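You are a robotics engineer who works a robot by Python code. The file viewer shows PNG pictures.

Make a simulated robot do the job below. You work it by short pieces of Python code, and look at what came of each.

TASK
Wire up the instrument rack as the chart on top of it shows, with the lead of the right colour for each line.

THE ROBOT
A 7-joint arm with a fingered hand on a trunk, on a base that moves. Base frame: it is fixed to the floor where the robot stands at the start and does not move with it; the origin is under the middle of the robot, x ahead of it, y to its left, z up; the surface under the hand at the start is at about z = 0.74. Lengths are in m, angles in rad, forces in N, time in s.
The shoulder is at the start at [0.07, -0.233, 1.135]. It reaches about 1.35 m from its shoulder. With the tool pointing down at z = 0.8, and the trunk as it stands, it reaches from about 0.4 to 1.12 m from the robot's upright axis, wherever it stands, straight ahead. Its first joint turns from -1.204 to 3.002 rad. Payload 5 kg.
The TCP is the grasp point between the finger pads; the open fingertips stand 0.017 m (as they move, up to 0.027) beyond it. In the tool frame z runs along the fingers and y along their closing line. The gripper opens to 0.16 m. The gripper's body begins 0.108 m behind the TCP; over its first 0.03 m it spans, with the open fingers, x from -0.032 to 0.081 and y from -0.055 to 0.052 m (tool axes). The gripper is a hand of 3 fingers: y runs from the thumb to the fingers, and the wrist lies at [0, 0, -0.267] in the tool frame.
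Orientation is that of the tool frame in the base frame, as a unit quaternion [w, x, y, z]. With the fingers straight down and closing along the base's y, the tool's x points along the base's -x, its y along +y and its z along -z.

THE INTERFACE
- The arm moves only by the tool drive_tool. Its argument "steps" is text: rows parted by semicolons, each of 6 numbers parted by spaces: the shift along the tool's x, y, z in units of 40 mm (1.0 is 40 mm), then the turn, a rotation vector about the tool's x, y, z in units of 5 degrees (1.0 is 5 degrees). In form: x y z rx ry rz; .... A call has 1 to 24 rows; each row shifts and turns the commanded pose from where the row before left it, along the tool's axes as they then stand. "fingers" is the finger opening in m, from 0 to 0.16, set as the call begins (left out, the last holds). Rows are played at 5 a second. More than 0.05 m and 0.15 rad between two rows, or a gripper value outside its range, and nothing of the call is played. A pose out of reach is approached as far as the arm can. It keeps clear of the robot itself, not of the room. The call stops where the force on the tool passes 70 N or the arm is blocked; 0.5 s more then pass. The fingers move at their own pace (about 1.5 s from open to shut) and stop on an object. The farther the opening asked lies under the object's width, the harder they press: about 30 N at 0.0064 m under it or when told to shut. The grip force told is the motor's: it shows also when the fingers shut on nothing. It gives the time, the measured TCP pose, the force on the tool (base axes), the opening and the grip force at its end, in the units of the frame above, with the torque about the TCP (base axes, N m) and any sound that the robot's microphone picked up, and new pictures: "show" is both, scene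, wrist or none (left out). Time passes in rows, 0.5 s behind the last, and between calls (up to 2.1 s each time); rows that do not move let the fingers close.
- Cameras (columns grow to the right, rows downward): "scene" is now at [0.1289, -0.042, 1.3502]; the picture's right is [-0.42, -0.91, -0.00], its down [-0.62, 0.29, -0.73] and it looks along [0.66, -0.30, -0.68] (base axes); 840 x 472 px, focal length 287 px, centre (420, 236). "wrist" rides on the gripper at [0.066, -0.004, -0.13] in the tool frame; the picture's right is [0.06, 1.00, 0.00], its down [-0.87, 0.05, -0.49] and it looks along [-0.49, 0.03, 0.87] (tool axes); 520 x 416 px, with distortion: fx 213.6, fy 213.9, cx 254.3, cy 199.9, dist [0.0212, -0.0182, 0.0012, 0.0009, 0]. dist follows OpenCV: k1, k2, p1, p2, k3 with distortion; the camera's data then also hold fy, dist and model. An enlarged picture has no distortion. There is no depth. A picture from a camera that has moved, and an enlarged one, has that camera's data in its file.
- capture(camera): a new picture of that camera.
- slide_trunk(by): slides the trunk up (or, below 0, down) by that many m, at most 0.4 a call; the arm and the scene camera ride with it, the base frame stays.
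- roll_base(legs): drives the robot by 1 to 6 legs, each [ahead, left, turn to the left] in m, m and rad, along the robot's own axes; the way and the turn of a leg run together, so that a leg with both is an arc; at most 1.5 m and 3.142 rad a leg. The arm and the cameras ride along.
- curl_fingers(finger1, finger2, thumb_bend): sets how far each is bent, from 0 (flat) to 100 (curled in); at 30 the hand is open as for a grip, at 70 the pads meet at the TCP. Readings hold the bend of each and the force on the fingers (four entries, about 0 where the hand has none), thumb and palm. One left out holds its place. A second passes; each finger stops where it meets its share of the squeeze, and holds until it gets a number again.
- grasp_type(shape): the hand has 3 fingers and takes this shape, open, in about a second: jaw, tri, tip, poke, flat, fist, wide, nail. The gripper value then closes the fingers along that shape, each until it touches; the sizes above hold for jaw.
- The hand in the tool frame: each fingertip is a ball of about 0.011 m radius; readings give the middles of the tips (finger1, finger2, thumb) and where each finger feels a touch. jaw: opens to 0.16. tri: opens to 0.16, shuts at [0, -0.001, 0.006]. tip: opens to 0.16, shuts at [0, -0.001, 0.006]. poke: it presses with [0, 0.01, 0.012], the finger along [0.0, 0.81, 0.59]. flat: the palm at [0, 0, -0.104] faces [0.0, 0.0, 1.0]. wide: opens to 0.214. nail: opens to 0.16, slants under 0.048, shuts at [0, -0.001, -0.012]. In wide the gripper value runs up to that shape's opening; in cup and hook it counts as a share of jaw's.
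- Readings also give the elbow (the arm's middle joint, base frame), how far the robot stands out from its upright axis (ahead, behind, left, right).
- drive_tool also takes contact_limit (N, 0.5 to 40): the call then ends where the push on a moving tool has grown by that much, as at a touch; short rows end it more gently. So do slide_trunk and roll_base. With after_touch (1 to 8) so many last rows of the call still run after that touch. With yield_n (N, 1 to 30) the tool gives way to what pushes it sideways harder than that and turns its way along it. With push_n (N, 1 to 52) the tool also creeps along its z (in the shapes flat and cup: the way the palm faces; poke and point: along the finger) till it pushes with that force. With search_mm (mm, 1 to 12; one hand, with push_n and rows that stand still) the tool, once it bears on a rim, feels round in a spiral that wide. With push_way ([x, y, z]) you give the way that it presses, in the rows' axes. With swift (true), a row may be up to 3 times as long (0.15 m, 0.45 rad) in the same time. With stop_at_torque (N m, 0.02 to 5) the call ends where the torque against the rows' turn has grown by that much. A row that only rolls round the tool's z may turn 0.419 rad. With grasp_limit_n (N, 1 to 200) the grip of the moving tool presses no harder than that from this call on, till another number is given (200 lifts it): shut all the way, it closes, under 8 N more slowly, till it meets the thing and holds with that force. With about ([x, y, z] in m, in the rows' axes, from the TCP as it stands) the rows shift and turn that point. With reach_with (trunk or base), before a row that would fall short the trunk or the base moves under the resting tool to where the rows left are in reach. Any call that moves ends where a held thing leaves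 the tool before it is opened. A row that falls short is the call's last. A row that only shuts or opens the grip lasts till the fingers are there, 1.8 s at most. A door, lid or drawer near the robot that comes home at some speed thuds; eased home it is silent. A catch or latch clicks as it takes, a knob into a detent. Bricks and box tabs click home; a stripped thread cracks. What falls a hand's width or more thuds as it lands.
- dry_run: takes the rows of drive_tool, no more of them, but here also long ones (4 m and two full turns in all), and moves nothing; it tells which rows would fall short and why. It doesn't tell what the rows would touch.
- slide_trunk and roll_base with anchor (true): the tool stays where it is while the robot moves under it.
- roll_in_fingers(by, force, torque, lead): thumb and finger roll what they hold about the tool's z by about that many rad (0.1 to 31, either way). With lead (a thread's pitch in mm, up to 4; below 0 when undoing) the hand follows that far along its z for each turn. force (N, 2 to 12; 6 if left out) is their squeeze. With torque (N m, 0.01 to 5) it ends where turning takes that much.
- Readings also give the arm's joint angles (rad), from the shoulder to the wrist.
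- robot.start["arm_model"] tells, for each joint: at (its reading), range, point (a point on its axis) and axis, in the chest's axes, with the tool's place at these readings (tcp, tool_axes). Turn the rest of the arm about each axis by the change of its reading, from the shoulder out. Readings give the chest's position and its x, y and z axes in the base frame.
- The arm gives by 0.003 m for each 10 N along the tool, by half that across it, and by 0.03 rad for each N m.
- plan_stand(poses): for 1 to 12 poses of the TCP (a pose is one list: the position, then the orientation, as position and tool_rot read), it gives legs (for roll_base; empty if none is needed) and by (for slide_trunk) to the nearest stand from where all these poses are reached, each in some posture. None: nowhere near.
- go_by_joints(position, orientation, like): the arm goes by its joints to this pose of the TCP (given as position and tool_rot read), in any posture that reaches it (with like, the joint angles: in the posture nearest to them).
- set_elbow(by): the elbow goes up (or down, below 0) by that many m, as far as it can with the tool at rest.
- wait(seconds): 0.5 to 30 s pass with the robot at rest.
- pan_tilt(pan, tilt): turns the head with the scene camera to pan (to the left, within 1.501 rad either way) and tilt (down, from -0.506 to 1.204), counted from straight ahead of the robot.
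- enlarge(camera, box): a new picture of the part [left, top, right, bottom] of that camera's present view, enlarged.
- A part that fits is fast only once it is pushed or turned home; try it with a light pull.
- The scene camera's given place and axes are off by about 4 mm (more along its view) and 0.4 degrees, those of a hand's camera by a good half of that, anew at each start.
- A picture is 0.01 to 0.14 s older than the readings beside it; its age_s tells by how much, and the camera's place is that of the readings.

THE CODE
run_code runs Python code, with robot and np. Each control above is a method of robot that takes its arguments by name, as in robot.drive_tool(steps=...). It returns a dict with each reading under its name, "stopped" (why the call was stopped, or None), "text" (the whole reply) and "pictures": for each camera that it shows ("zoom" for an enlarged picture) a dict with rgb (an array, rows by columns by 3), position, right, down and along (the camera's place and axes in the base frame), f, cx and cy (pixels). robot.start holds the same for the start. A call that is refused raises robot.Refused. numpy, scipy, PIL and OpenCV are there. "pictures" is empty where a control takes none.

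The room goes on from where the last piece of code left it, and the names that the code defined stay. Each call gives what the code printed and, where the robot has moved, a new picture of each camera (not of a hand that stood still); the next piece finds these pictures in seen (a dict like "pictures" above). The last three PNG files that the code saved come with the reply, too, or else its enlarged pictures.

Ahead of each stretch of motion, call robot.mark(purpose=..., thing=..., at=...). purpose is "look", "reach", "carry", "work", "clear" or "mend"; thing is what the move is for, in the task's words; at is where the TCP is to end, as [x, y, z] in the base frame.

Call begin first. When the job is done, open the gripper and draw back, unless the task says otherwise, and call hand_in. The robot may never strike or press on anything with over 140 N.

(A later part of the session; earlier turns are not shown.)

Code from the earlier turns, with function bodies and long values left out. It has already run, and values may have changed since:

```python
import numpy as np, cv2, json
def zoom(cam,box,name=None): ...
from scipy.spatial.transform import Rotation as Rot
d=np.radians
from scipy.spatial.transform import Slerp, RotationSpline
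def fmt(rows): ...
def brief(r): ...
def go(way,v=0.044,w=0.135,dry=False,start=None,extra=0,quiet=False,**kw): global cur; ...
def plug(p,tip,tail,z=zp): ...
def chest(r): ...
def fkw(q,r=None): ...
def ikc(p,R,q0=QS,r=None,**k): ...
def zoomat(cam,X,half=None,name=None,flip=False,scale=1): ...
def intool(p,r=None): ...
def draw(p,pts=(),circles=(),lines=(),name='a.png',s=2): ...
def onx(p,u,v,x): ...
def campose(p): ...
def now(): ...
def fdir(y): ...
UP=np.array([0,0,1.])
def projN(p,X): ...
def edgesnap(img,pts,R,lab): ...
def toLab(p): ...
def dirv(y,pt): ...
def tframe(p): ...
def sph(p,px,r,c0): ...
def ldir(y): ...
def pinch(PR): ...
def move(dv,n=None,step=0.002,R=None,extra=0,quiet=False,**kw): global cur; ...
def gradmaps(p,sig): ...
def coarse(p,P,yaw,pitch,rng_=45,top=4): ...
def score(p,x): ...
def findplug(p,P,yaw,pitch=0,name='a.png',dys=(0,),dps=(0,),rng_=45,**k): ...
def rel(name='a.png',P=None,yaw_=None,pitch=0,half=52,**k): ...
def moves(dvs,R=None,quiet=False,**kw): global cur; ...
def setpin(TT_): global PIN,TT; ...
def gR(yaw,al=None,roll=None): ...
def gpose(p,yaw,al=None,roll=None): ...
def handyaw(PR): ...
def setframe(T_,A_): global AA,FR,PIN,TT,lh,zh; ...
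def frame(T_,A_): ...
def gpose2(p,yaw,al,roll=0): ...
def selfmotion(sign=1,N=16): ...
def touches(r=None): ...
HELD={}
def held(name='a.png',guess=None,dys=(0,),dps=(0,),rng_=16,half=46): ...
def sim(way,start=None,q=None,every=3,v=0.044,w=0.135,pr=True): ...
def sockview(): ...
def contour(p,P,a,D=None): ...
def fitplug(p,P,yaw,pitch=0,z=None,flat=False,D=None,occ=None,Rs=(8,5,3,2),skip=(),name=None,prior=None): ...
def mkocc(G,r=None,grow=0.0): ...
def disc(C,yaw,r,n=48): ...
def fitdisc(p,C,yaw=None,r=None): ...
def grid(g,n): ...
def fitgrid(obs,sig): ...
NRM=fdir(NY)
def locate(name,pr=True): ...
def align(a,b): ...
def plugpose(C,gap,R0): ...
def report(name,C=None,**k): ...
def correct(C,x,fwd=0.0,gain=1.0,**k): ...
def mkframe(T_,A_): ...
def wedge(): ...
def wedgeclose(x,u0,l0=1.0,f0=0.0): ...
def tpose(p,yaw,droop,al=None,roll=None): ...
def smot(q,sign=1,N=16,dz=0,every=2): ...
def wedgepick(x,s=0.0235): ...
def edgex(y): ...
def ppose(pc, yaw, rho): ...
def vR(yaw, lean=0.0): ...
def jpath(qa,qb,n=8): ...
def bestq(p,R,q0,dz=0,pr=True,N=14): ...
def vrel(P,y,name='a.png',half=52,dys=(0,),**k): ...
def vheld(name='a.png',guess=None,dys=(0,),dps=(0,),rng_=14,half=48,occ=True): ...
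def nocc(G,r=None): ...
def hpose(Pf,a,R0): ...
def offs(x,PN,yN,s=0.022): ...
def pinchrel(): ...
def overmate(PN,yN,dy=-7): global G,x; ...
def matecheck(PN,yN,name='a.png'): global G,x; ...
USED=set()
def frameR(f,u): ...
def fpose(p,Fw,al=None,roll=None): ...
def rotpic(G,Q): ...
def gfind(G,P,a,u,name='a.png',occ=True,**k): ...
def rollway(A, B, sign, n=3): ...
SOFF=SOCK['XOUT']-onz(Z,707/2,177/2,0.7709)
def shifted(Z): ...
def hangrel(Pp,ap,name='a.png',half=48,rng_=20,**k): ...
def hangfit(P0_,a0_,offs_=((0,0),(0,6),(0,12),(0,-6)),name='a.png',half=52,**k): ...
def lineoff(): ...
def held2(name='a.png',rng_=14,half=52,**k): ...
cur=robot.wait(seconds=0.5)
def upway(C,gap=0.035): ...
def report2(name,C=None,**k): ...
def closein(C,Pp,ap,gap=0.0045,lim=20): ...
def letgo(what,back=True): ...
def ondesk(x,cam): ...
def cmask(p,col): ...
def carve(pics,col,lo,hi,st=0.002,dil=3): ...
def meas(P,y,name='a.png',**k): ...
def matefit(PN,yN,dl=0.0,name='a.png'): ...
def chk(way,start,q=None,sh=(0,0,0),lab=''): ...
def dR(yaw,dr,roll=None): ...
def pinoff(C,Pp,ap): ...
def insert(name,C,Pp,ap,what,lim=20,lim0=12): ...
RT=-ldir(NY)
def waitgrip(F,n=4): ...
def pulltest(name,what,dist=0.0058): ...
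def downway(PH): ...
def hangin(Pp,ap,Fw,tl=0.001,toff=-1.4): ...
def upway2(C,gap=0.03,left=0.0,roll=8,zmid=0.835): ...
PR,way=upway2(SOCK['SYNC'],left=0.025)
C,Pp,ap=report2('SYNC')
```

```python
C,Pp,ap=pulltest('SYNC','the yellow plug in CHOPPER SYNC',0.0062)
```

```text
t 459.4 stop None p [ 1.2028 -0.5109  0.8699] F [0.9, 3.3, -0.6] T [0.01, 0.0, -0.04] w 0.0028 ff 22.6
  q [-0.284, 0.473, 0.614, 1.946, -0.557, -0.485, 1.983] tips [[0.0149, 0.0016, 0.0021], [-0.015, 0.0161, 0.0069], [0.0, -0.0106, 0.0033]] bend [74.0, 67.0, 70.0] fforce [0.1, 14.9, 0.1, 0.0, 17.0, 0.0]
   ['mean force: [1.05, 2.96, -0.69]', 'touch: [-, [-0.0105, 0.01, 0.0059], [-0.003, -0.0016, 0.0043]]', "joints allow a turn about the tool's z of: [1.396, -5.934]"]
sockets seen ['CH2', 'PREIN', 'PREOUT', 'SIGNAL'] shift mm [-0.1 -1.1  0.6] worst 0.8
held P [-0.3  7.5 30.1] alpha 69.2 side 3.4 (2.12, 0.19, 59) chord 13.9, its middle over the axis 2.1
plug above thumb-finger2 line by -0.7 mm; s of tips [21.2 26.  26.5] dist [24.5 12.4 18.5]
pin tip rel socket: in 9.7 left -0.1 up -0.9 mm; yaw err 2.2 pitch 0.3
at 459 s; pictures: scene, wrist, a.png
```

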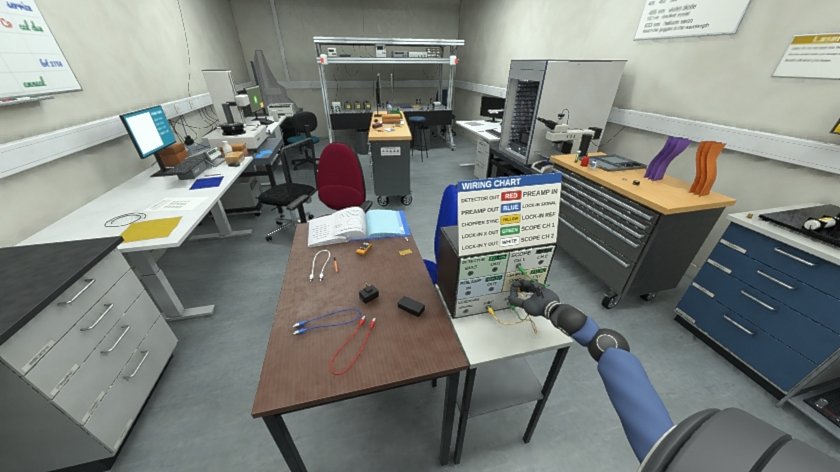

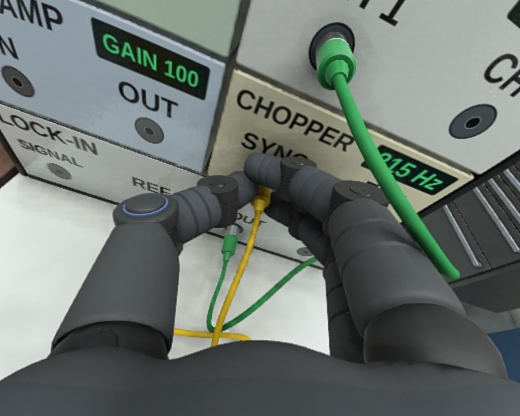

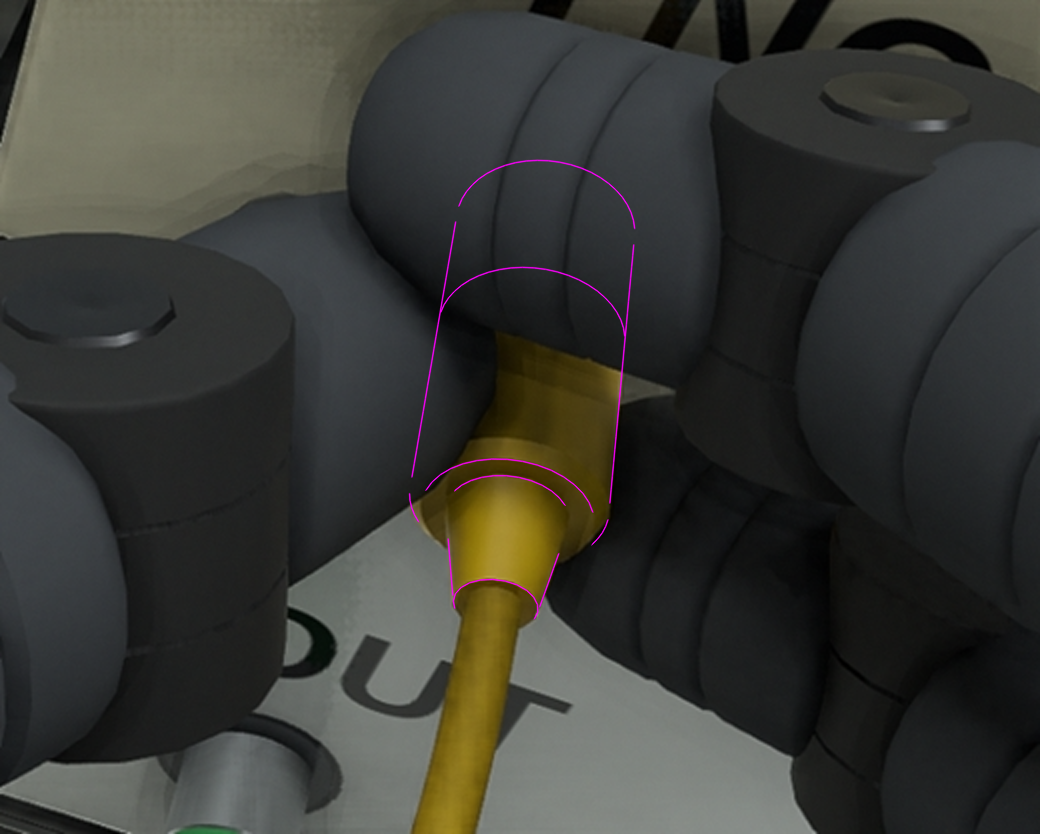

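```python
USED.add('SYNC')
SOFF2=np.array([0.0089,-0.0027,0])
def sceneplugs(tips,yw,dys=(-8,0,8)):
    out=[]
    for k,t in enumerate(tips):
        y=d(yw);P=np.r_[t,0.7462]-0.009*fdir(y)
        Zs=zoomat('scene',P-0.02*fdir(y),half=14)
        x,q=findplug(Zs,P,y,0,flat=True,name='ab'[k]+'.png',dys=dys,rng_=40)
        P=ondesk(x,Zs)-SOFF+SOFF2;print(x[:3],P,np.degrees(x[3]),q);out.append((P,x[3]))
    return out
(P1,y1),(P2,y2_)=sceneplugs(((0.407,-0.363),(0.404,-0.323)),184)
PR=now();hov=gpose(P1-0.058*fdir(y1)+0.032*UP,y1)
S=Slerp([0,1],Rot.from_matrix([PR[1],hov[1]]))
way=[(PR[0]-0.02*NRM+0.018*UP,PR[1]),(PR[0]-0.075*NRM+0.028*UP-RT*0.02,PR[1]),(np.array([1.08,-0.635,0.93]),S(0.08).as_matrix()),(np.array([0.75,-0.52,0.92]),S(0.55).as_matrix()),(hov[0]-0.06*fdir(y1)+0.04*UP,S(0.95).as_matrix()),hov]
q=sim(way,start=PR,every=2)
```

```text
[ 0.4135 -0.3609  0.7407] [ 0.4238 -0.3688  0.7462] 188.1375240384368 (3.67, 0.25, 108)
[ 0.4126 -0.3255  0.7407] [ 0.423  -0.3336  0.7462] 191.01409986908823 (3.65, 0.26, 108)
2 tcp [ 1.19 -0.57  0.89] q [-0.38  0.44  0.68  2.07 -0.6  -0.5   2.05] elbow [ 1.11 -1.3   0.86] wrist [ 1.18 -0.82  0.99] 
4 tcp [ 1.13 -0.62  0.92] q [-0.48  0.41  0.71  2.22 -0.65 -0.48  2.1 ] elbow [ 1.11 -1.36  0.88] wrist [ 1.14 -0.87  1.02] 
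6 tcp [ 1.04 -0.63  0.93] q [-0.49  0.42  0.65  2.29 -0.7  -0.43  2.1 ] elbow [ 1.11 -1.36  0.88] wrist [ 1.09 -0.88  1.02] 
8 tcp [ 0.96 -0.61  0.93] q [-0.43  0.48  0.53  2.28 -0.76 -0.36  2.07] elbow [ 1.13 -1.32  0.88] wrist [ 1.06 -0.84  1.02] 
10 tcp [ 0.88 -0.58  0.93] q [-0.3   0.54  0.39  2.22 -0.82 -0.31  2.04] elbow [ 1.14 -1.25  0.87] wrist [ 1.02 -0.79  1.01] 
12 tcp [ 0.8  -0.54  0.92] q [-0.13  0.59  0.22  2.12 -0.89 -0.24  2.01] elbow [ 1.15 -1.16  0.87] wrist [ 0.98 -0.72  1.01] 
14 tcp [ 0.72 -0.5   0.92] q [ 0.09  0.6   0.03  1.96 -0.98 -0.13  1.93] elbow [ 1.13 -1.06  0.88] wrist [ 0.93 -0.64  1.  ] 
16 tcp [ 0.66 -0.44  0.9 ] q [ 0.33  0.57 -0.14  1.69 -1.09 -0.    1.79] elbow [ 1.1  -0.95  0.9 ] wrist [ 0.9  -0.53  0.98] 
18 tcp [ 0.61 -0.38  0.86] q [ 0.58  0.51 -0.33  1.34 -1.2   0.13  1.57] elbow [ 1.05 -0.85  0.94] wrist [ 0.85 -0.42  0.95] 
20 tcp [ 0.54 -0.36  0.82] q [ 0.82  0.39 -0.55  0.91 -1.34  0.27  1.27] elbow [ 0.96 -0.75  1.  ] wrist [ 0.79 -0.34  0.92] 
22 tcp [ 0.48 -0.36  0.79] q [ 0.89  0.3  -0.65  0.73 -1.35  0.31  1.14] elbow [ 0.91 -0.73  1.02] wrist [ 0.73 -0.33  0.88]
at 459 s; pictures: a.png, b.png
```

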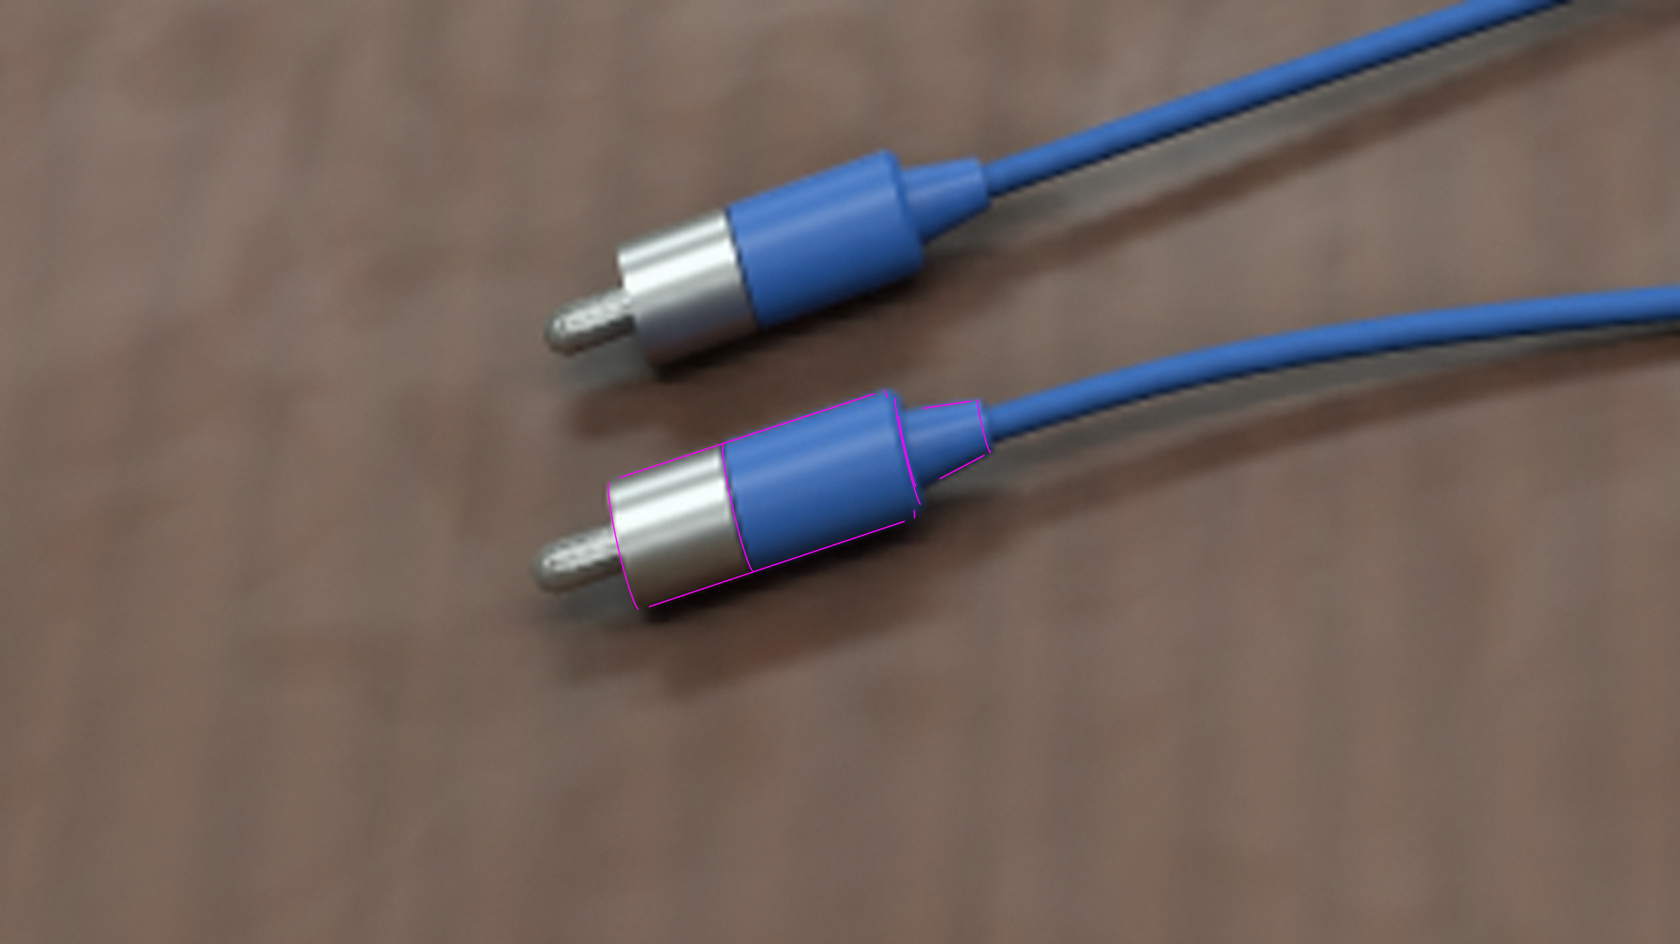

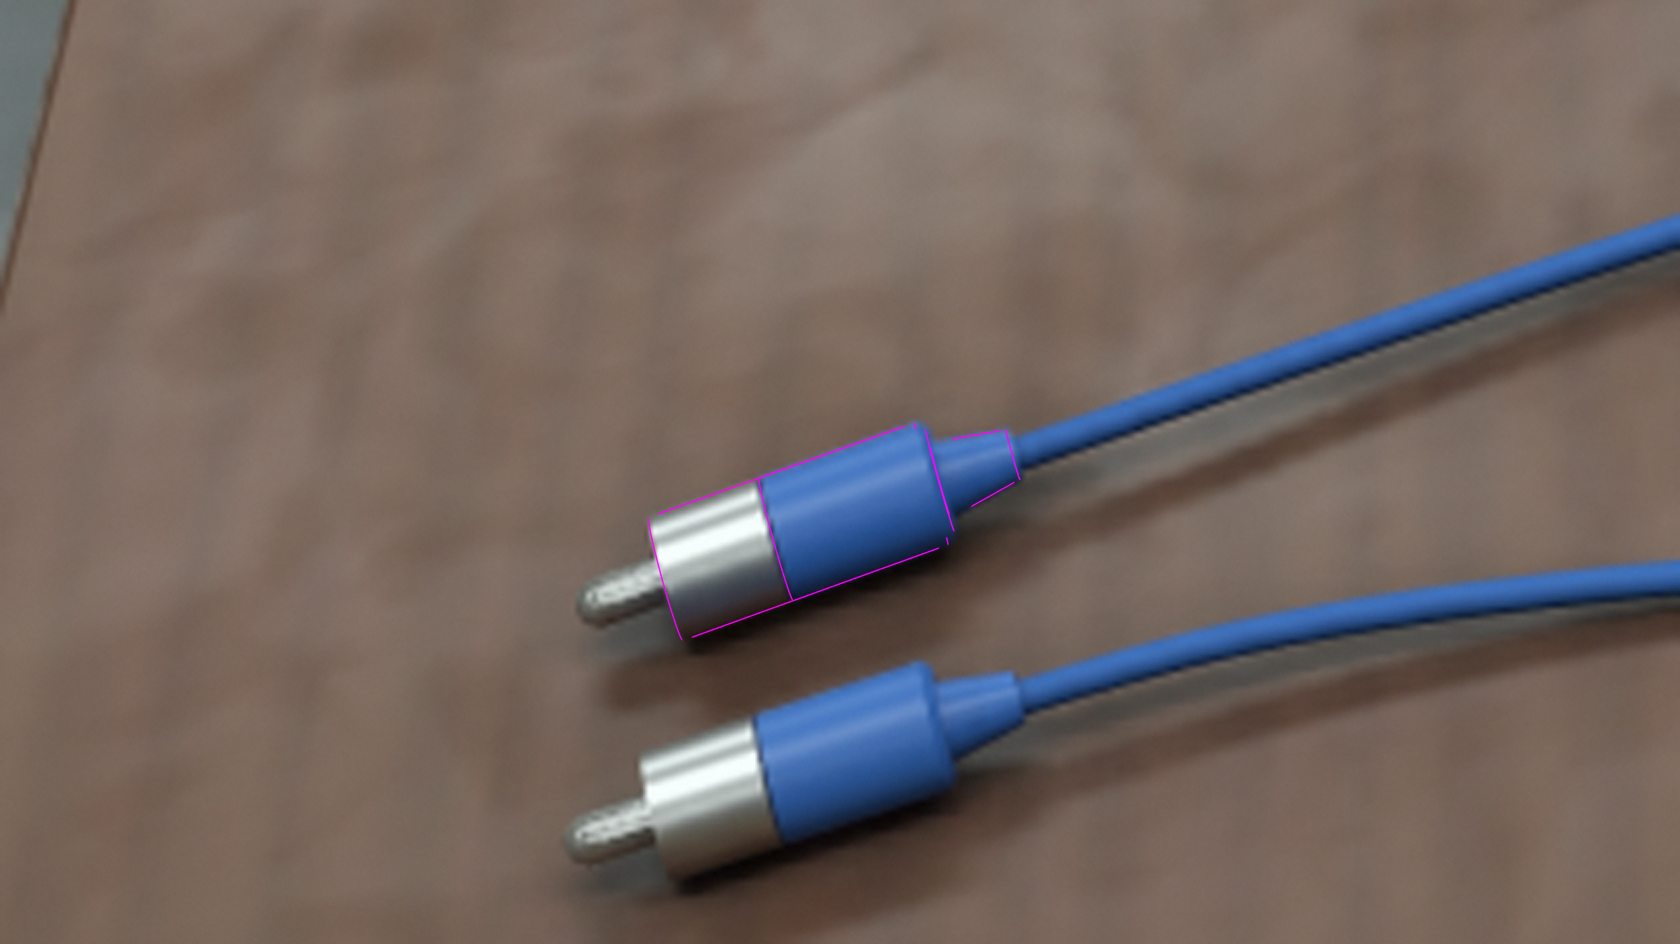

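```python
def rackdist(Q):
    lo=np.array([0.972,-0.47,0.73]);hi=np.array([1.37,-0.2,1.26]);m=9;zmin=9
    for q in Q:
        p,R,js=fkw(q)
        for t in np.linspace(0,1,12):
            X=js[3]+(js[5]-js[3])*t;m=min(m,np.linalg.norm(X-np.clip(X,lo,hi)))
            if X[1]>-0.70:zmin=min(zmin,X[2])
    return round(m,3),round(zmin,3)
way=[(PR[0]-0.02*NRM+0.018*UP,PR[1]),(PR[0]-0.075*NRM+0.028*UP-RT*0.02,PR[1]),(np.array([1.08,-0.635,0.93]),S(0.05).as_matrix()),(np.array([0.72,-0.56,0.92]),S(0.42).as_matrix()),(np.array([0.535,-0.42,0.85]),S(0.85).as_matrix()),hov]
Q=chk(way,PR);print(rackdist(Q));go(way,start=PR,dry=True)
Q2=chk([gpose(P1-0.0235*fdir(y1)+0.005*UP,y1),gpose(P2-0.02*fdir(y2_)+0.02*UP,y2_-d(7))],hov,q=Q[-1]);print(rackdist(Q2))
```

```text
rows 23 short 0.000 margins [0.66 0.69 1.86 0.17 0.08 1.47 0.9 ] end [ 0.88  0.29 -0.59  0.71 -1.38  0.26  1.11]
(np.float64(0.157), np.float64(0.883))
23 rows: every row is in reach
fingertips at the last pose, as now bent (base frame): [[0.479, -0.37, 0.795], [0.479, -0.344, 0.774], [0.486, -0.373, 0.777]]
 rows 2 short 0.000 margins [2.04 0.62 1.95 0.56 0.12 1.74 1.9 ] end [ 0.92  0.22 -0.6   0.6  -1.3   0.26  1.1 ]
(np.float64(0.195), np.float64(0.856))
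at 459 s; pictures: scene, wrist
```

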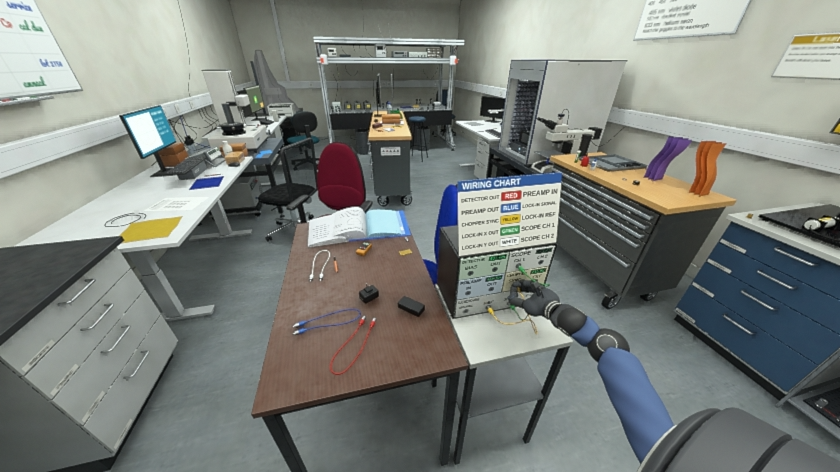

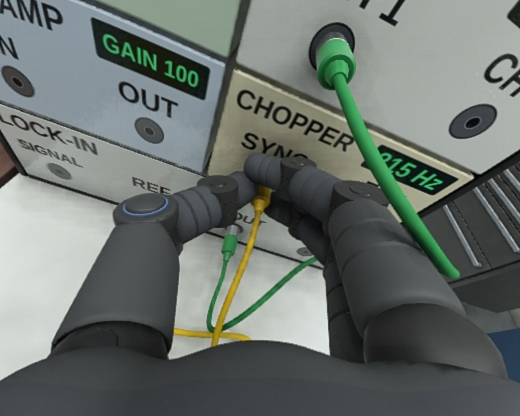

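```python
letgo('yellow plug in CHOPPER SYNC',back=False)
PR=now()
go([(PR[0]-0.02*NRM+0.018*UP,PR[1]),(PR[0]-0.075*NRM+0.028*UP-RT*0.015,PR[1]),(PR[0]-0.11*NRM+0.04*UP-RT*0.05,PR[1])],start=PR,v=0.03)
Z=zoom('scene',[460,255,580,365],'b.png')
```

```text
t 462.2 stop None p [ 1.1448 -0.6161  0.9087] F [-0.6, 0.2, -1.0] T [0.0, 0.0, -0.03] w 0.0257 ff 0.1
  q [-0.456, 0.38, 0.695, 2.213, -0.593, -0.548, 2.059] tips [[0.0156, 0.0226, 0.0063], [-0.0148, 0.0225, 0.0062], [0.0009, -0.025, 0.0052]] bend [64.0, 64.0, 64.0] fforce [0.0, 0.1, 0.1, 0.1, 0.0, 0.0]
   ["joints allow a turn about the tool's z of: [1.047, -5.411]"]
  err [-0.0003  0.0015 -0.0027] [-0.09  0.03 -0.09]
at 462 s; pictures: scene, wrist, b.png
```

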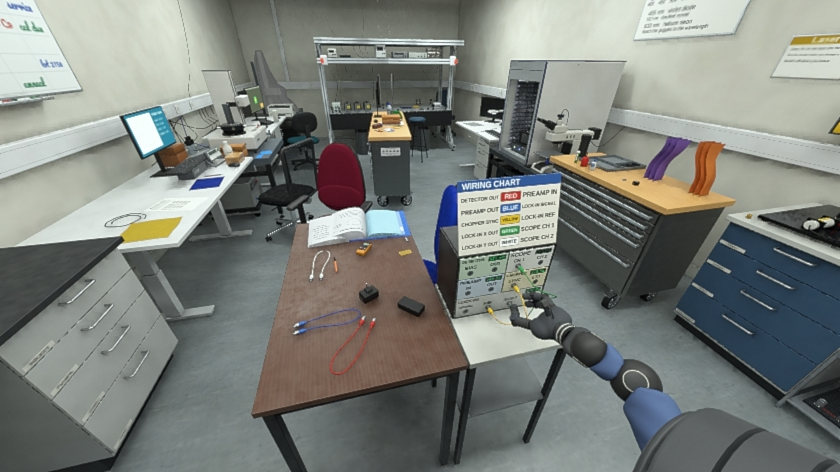

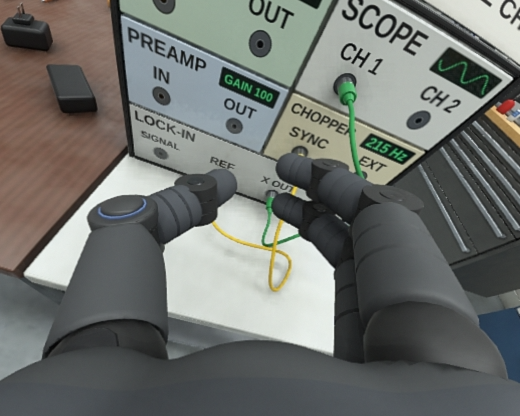

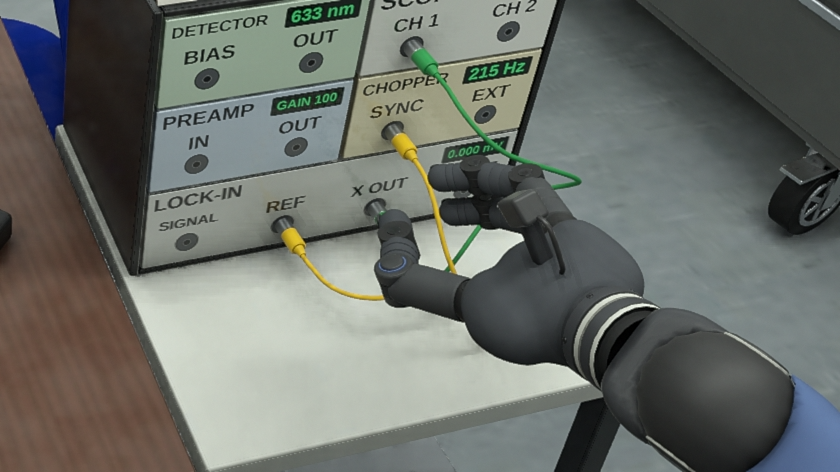

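```python
PR=now();hov=gpose(P1-0.058*fdir(y1)+0.030*UP+0.003*ldir(y1),y1)
way=[(np.array([1.06,-0.635,0.93]),S(0.05).as_matrix()),(np.array([0.72,-0.56,0.92]),S(0.42).as_matrix()),(np.array([0.535,-0.42,0.85]),S(0.85).as_matrix()),hov]
robot.mark(purpose='reach',thing='blue lead, first plug',at=list(hov[0]))
go(way,start=PR,fingers=0.013,extra=1)
def pairmeas(P1,y1,P2,y2):
    x,G=meas(P1,y1,prior=lambda y:[(y[3]-y1)/0.02])
    GN=zoomat('wrist',x[:3]+P2-P1-0.018*fdir(y2),half=52)
    xN,m,kk,_=fitplug(GN,x[:3]+P2-P1,y2,0,z=x[2],flat=True,occ=mkocc(GN),Rs=(6,4,3,2),prior=lambda y:[(y[3]-y2)/0.01],name='b.png')
    print('mate',xN[:3],np.degrees(xN[3]).round(1),'vs guess',((xN[:3]-(x[:3]+P2-P1))*1e3).round(1),m,kk);return x,G,xN
x,G,xN=pairmeas(P1,y1,P2,y2_)
```

```text
t 466.9 stop None p [ 0.4889 -0.3653  0.7825] F [0.6, -0.2, 0.1] T [-0.01, -0.03, 0.0] w 0.0122 ff 0.1
  q [0.864, 0.312, -0.613, 0.771, -1.356, 0.274, 1.143] tips [[0.0153, 0.0169, 0.0073], [-0.0147, 0.0164, 0.0064], [-0.0006, -0.0176, 0.0047]] bend [67.0, 66.0, 67.0] fforce [0.0, 0.0, 0.1, 0.0, 0.0, 0.0]
   ["joints allow a turn about the tool's z of: [1.92, -5.76]"]
  err [ 0.004   0.0014 -0.0022] [ 0.42 -0.26 -0.12]
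plug front [ 0.4231 -0.3699  0.7466] yaw,pitch [188.2   0. ] fit (3.47, 0.03, 119) | pinch rel front f,l,u mm [-62.8   1.2  26.8] hand yaw -172.0
mate [ 0.4224 -0.3348  0.7466] 190.9 vs guess [ 0.1 -0.1  0. ] 0.05 47
at 467 s; pictures: scene, wrist, a.png, b.png
```

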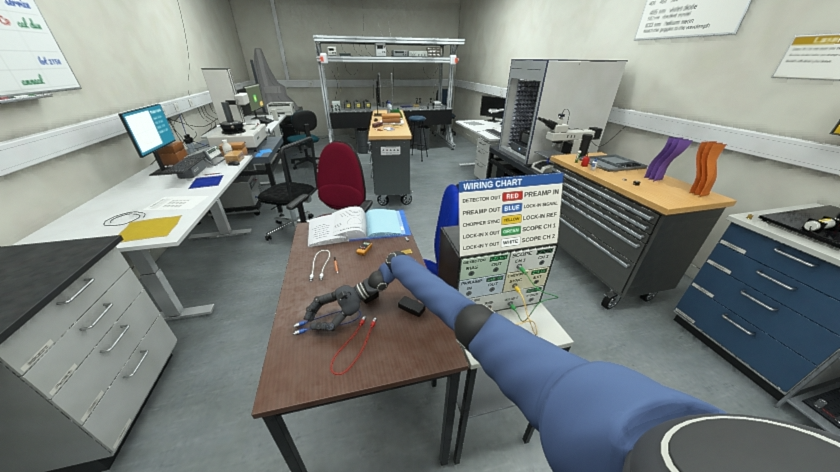

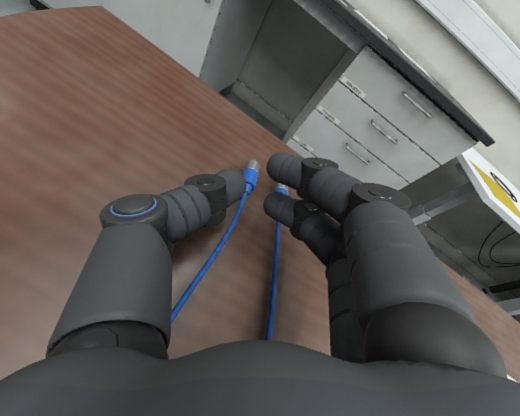

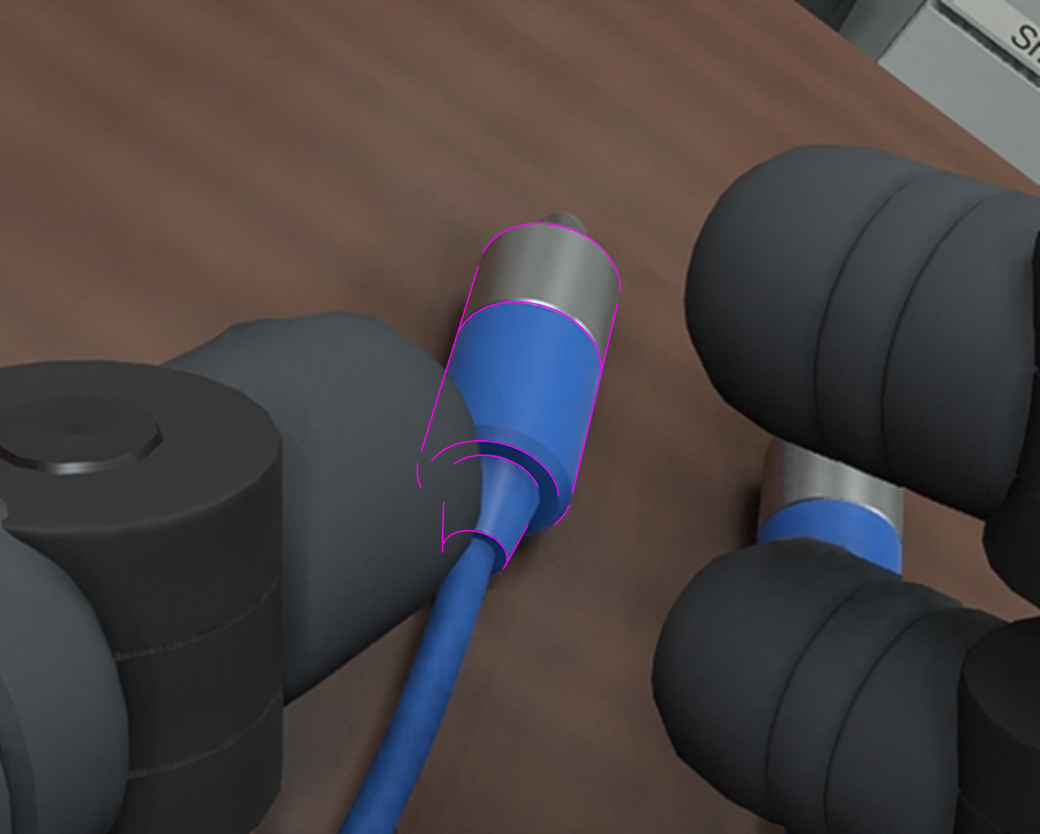

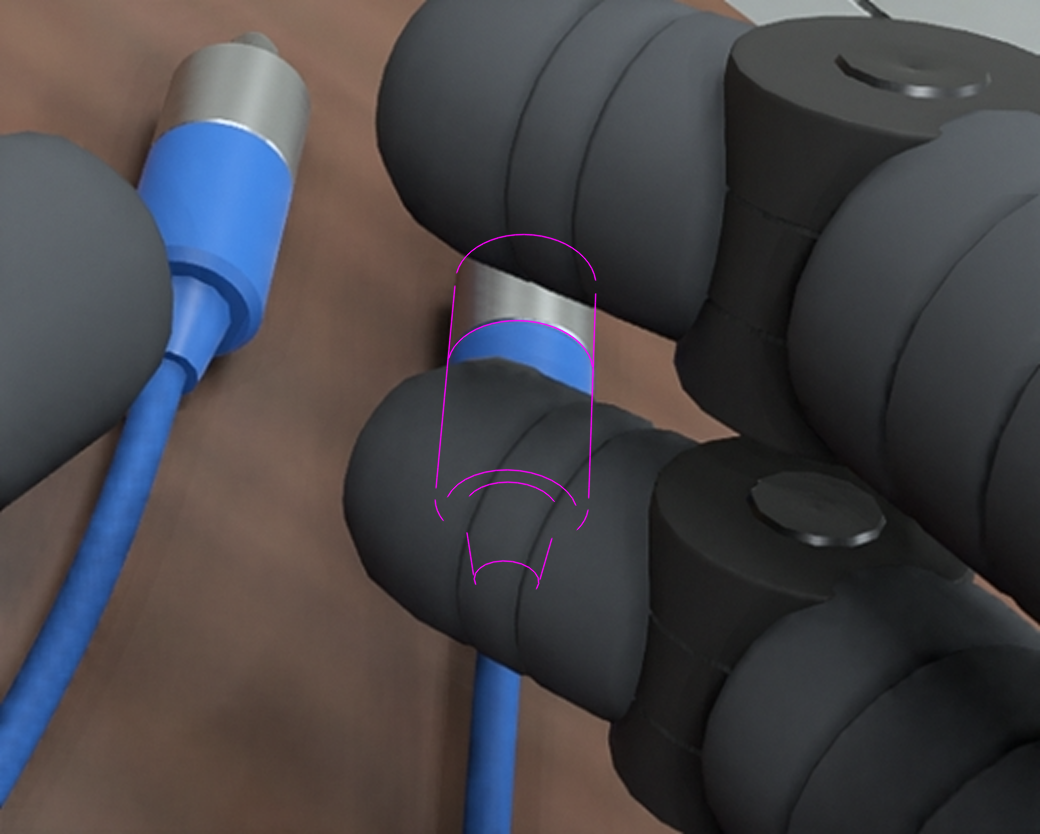

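```python
PN=xN[:3].copy();yN=xN[3]
def wedgedown(x,s=0.0235):
    y=x[3];P=x[:3].copy();tgt=P-s*fdir(y)+0.0008*ldir(y)
    robot.mark(purpose='reach',thing=THING,at=list(gpose(tgt+UP*0.005,y)[0]))
    go([gpose(tgt-0.010*fdir(y)+UP*0.019,y),gpose(tgt+UP*0.0105,y)],start=now(),v=0.02,extra=1,quiet=True)
    x,G=meas(P,y);v=pinch(campose(G))-x[:3];f,l,u=v@fdir(y)*1e3,v@ldir(y)*1e3,v[2]*1e3;print(touches(),cur['contact_force'])
    if not(5<u<15 and abs(l-1)<3.5 and abs(f+s*1e3)<4.5):print('off');return x,G
    dv=-UP*max(u-9,0)*1e-3+ldir(y)*(1.0-l)*1e-3+fdir(y)*(-s-f*1e-3)
    if np.linalg.norm(dv)>0.0014:move(dv,n=1,quiet=True)
    move(-UP*0.006,step=0.0015,contact_limit=3,quiet=True);print(cur['stopped'],cur['contact_force'],touches())
    return meas(x[:3],x[3])
THING='blue lead, first plug'
x,G=wedgedown(x)
```

```text
plug front [ 0.4243 -0.3697  0.7458] yaw,pitch [188.2  -0. ] fit (3.88, 0.03, 133) | pinch rel front f,l,u mm [-23.2   1.   10.7] hand yaw -171.7
[None, None, None] [-0.5, -0.5, 0.7]
stopped in row 3: the force on the tool changed by as much as was asked; the commanded pose now lies on the row's line, as far along as the tool got [0.7, -0.4, 1.0] [None, [-0.0239, 0.0275, 0.0043], None]
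plug front [ 0.4242 -0.3697  0.7459] yaw,pitch [188.1   0. ] fit (3.98, 0.04, 136) | pinch rel front f,l,u mm [-22.4   0.6   6.7] hand yaw -171.8
at 470 s; pictures: scene, wrist, a.png
```

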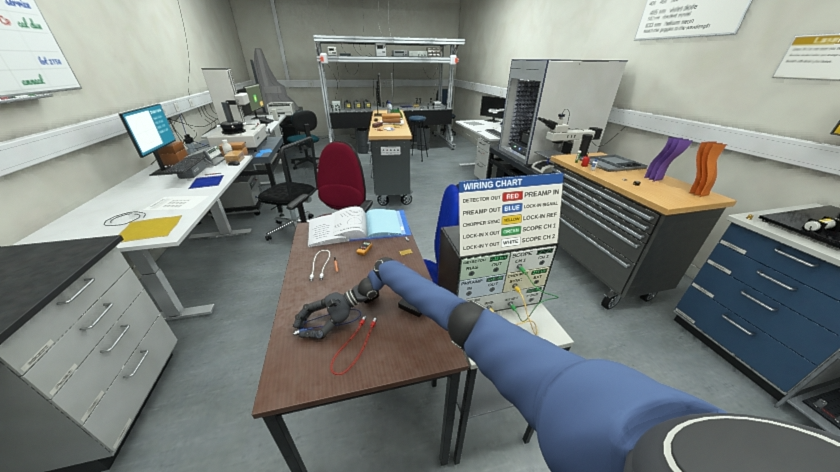

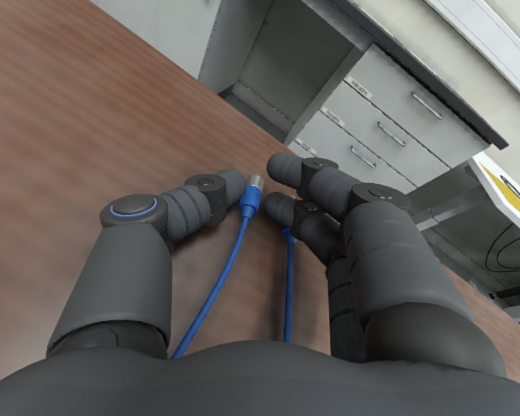

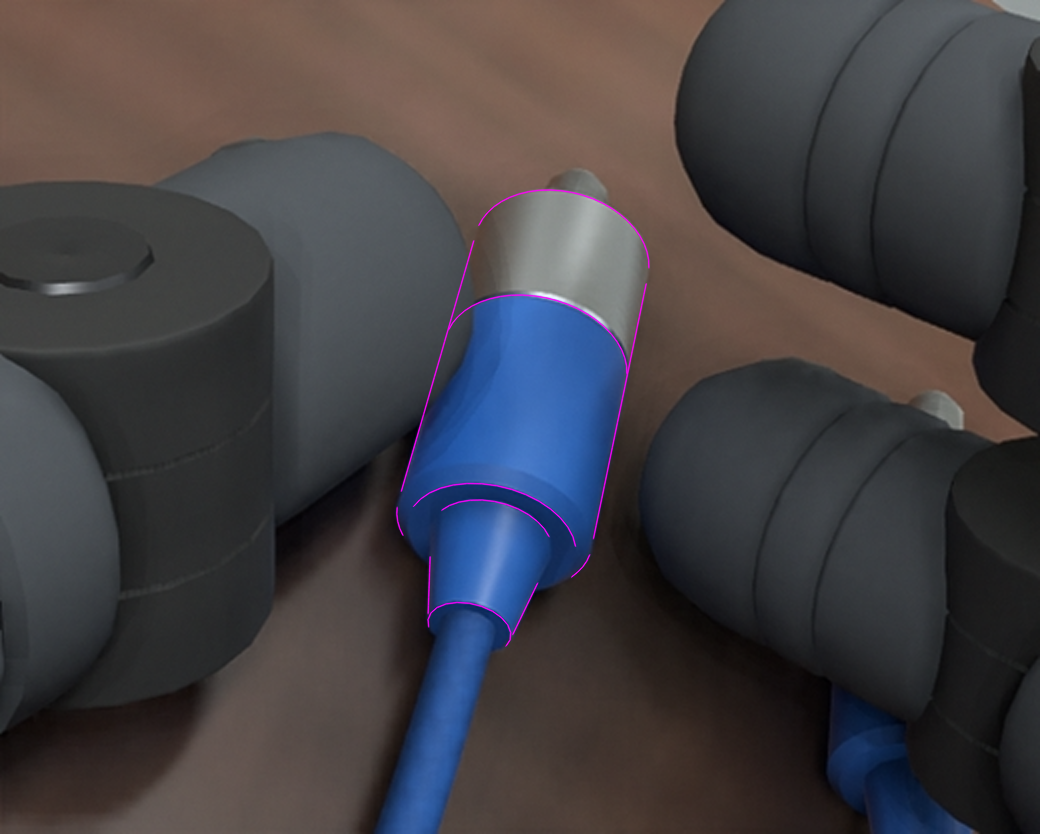

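```python
moves([-UP*.0014+ldir(x[3])*0.0005,-UP*.0012,0*UP,0*UP,0*UP],fingers=0,grasp_limit_n=2)
x,G=rel(P=x[:3],yaw_=x[3],occ=mkocc(G))
HELD.clear();x,G=held(name=None);pinchrel()
```

```text
t 471.1 stop None p [ 0.4501 -0.3708  0.7595] F [-0.9, -0.3, 1.7] T [0.04, 0.02, -0.01] w 0.0036 ff 1.9
  q [0.89, 0.293, -0.766, 0.749, -1.25, 0.379, 1.183] tips [[0.0152, 0.0101, 0.0058], [-0.0151, 0.0141, 0.0079], [-0.0001, -0.0133, 0.0051]] bend [70.0, 68.0, 69.0] fforce [0.0, 3.8, 0.0, 0.1, 2.6, 0.0]
   ['mean force: [-0.24, 0.05, 1.7]', 'touch: [-, [-0.0158, 0.0096, 0.0076], [-0.0069, -0.0057, 0.0063]]', "joints allow a turn about the tool's z of: [1.92, -5.76]"]
plug front [ 0.424  -0.3696  0.7451] yaw,pitch [188.9   0.1] fit (3.24, 0.21, 115) | pinch rel front f,l,u mm [-22.8   1.4   5.2] hand yaw -171.7
held: P [-0.0051  0.0025  0.0287] a [0.3344 0.141  0.9318] alpha 68.9 side 0.6 | world [ 0.4241 -0.3696  0.7452] [-171.1    0. ] (3.17, 0.21, 112) chord 17.7 grip at s=22.5 off-axis [-0.3  1.8  2.4]
plug above thumb-finger2 line by -5.0 mm; s of tips [13.5 21.1 22.6] dist [28.5 14.9 18. ]
at 471 s; pictures: scene, wrist, a.png
```

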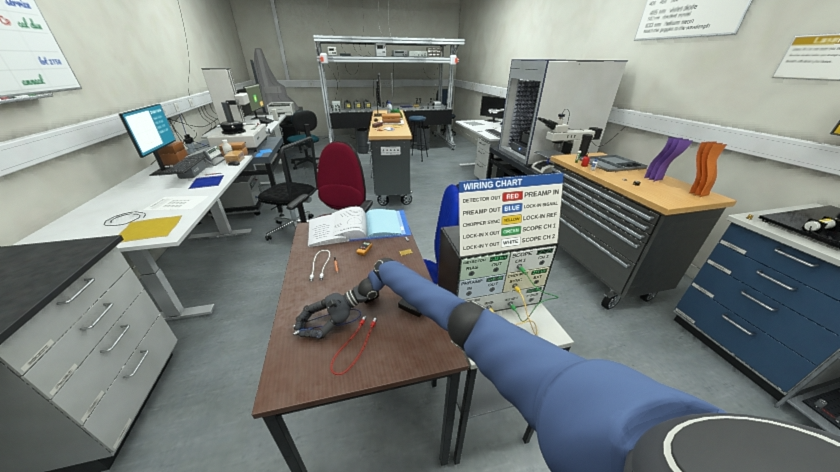

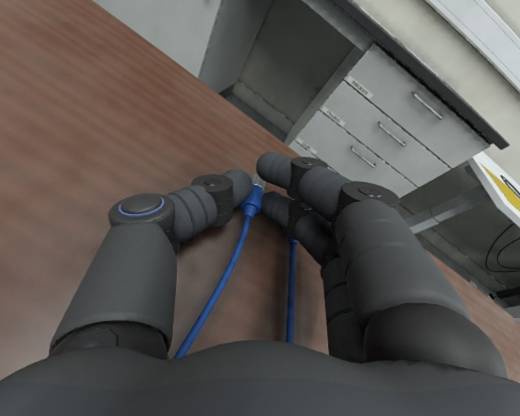

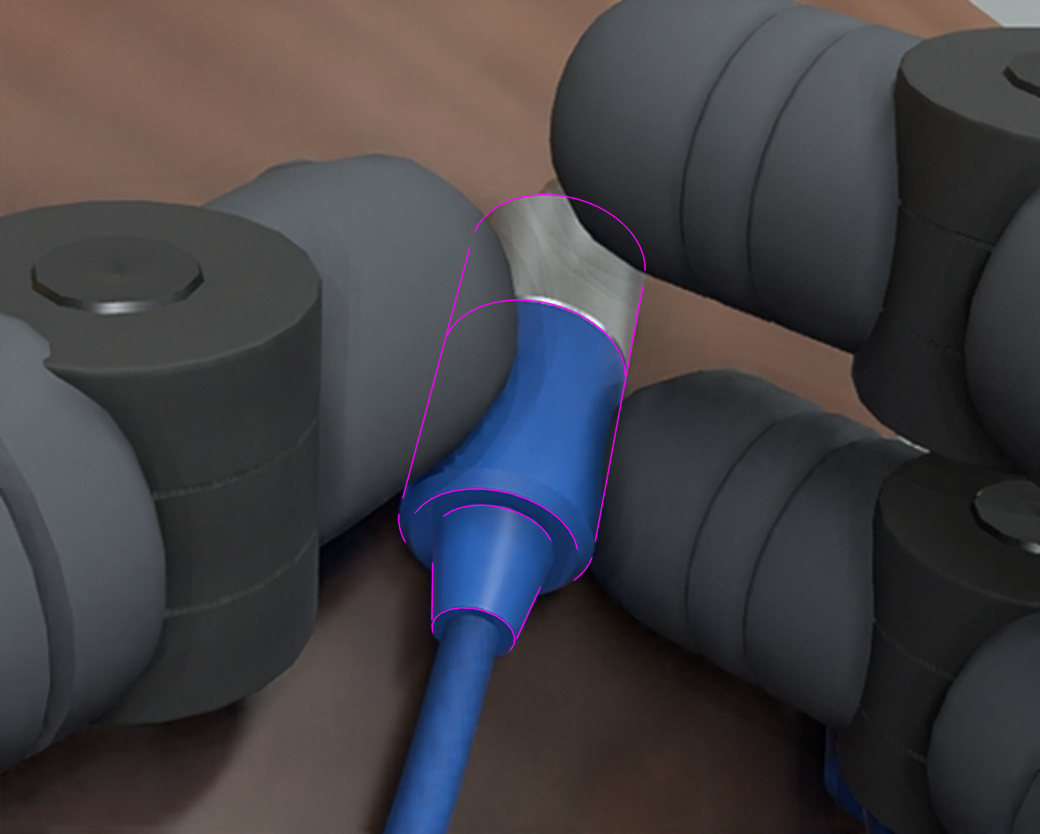

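```python
robot.mark(purpose='carry',thing='blue plug, onto its mate to seat it in the pinch',at=list(gpose(PN-0.02*fdir(yN)+UP*0.024,yN)[0]))
G2=overmate(PN,yN)
xN=matefit(PN,yN,0,name='b.png')
```

```text
held: P [-0.0051  0.0025  0.0292] a [0.3476 0.1326 0.9282] alpha 68.5 side 1.4 | world [ 0.4228 -0.3691  0.7628] [-170.4    0.4] (2.89, 0.03, 110) chord 13.6 grip at s=22.7 off-axis [ 0.3 -1.5  3.4]
plug above thumb-finger2 line by -5.2 mm; s of tips [14.2 21.7 22.6] dist [28.3 14.7 18.2]
t 473.4 stop None p [ 0.446  -0.3377  0.7776] F [0.4, 0.7, -0.3] T [-0.01, 0.01, 0.02] w 0.0024 ff 5.0
  q [0.876, 0.295, -0.707, 0.794, -1.18, 0.311, 1.272] tips [[0.015, 0.0083, 0.0055], [-0.0151, 0.0141, 0.0079], [-0.0004, -0.0133, 0.0053]] bend [71.0, 68.0, 69.0] fforce [0.1, 4.1, 0.0, 0.0, 3.9, 0.1]
   ['touch: [-, [-0.0122, 0.0048, 0.0078], [-0.0074, -0.0056, 0.0052]]', "joints allow a turn about the tool's z of: [1.92, -5.934]"]
  err [ 0.001  -0.0014 -0.0016] [-0.28  0.3  -0.09]
held: P [-0.0052  0.0026  0.0295] a [0.3538 0.1363 0.9253] alpha 68.0 side 1.4 | world [ 0.419  -0.3338  0.7649] [-176.1    0.7] (2.69, 0.18, 110) chord 11.7 grip at s=23.3 off-axis [ 0.1 -1.4  3.7]
plug above thumb-finger2 line by -5.5 mm; s of tips [14.3 21.9 22.9] dist [28.5 14.7 18.4]
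held pinch point rel. mate model f,l,u [-19.7   1.2  18. ]
mate shift [-0.  -2.3  0. ] 0.08 50 held rel mate [-19.7   3.4  18. ]
at 473 s; pictures: scene, wrist, a.png, b.png
```

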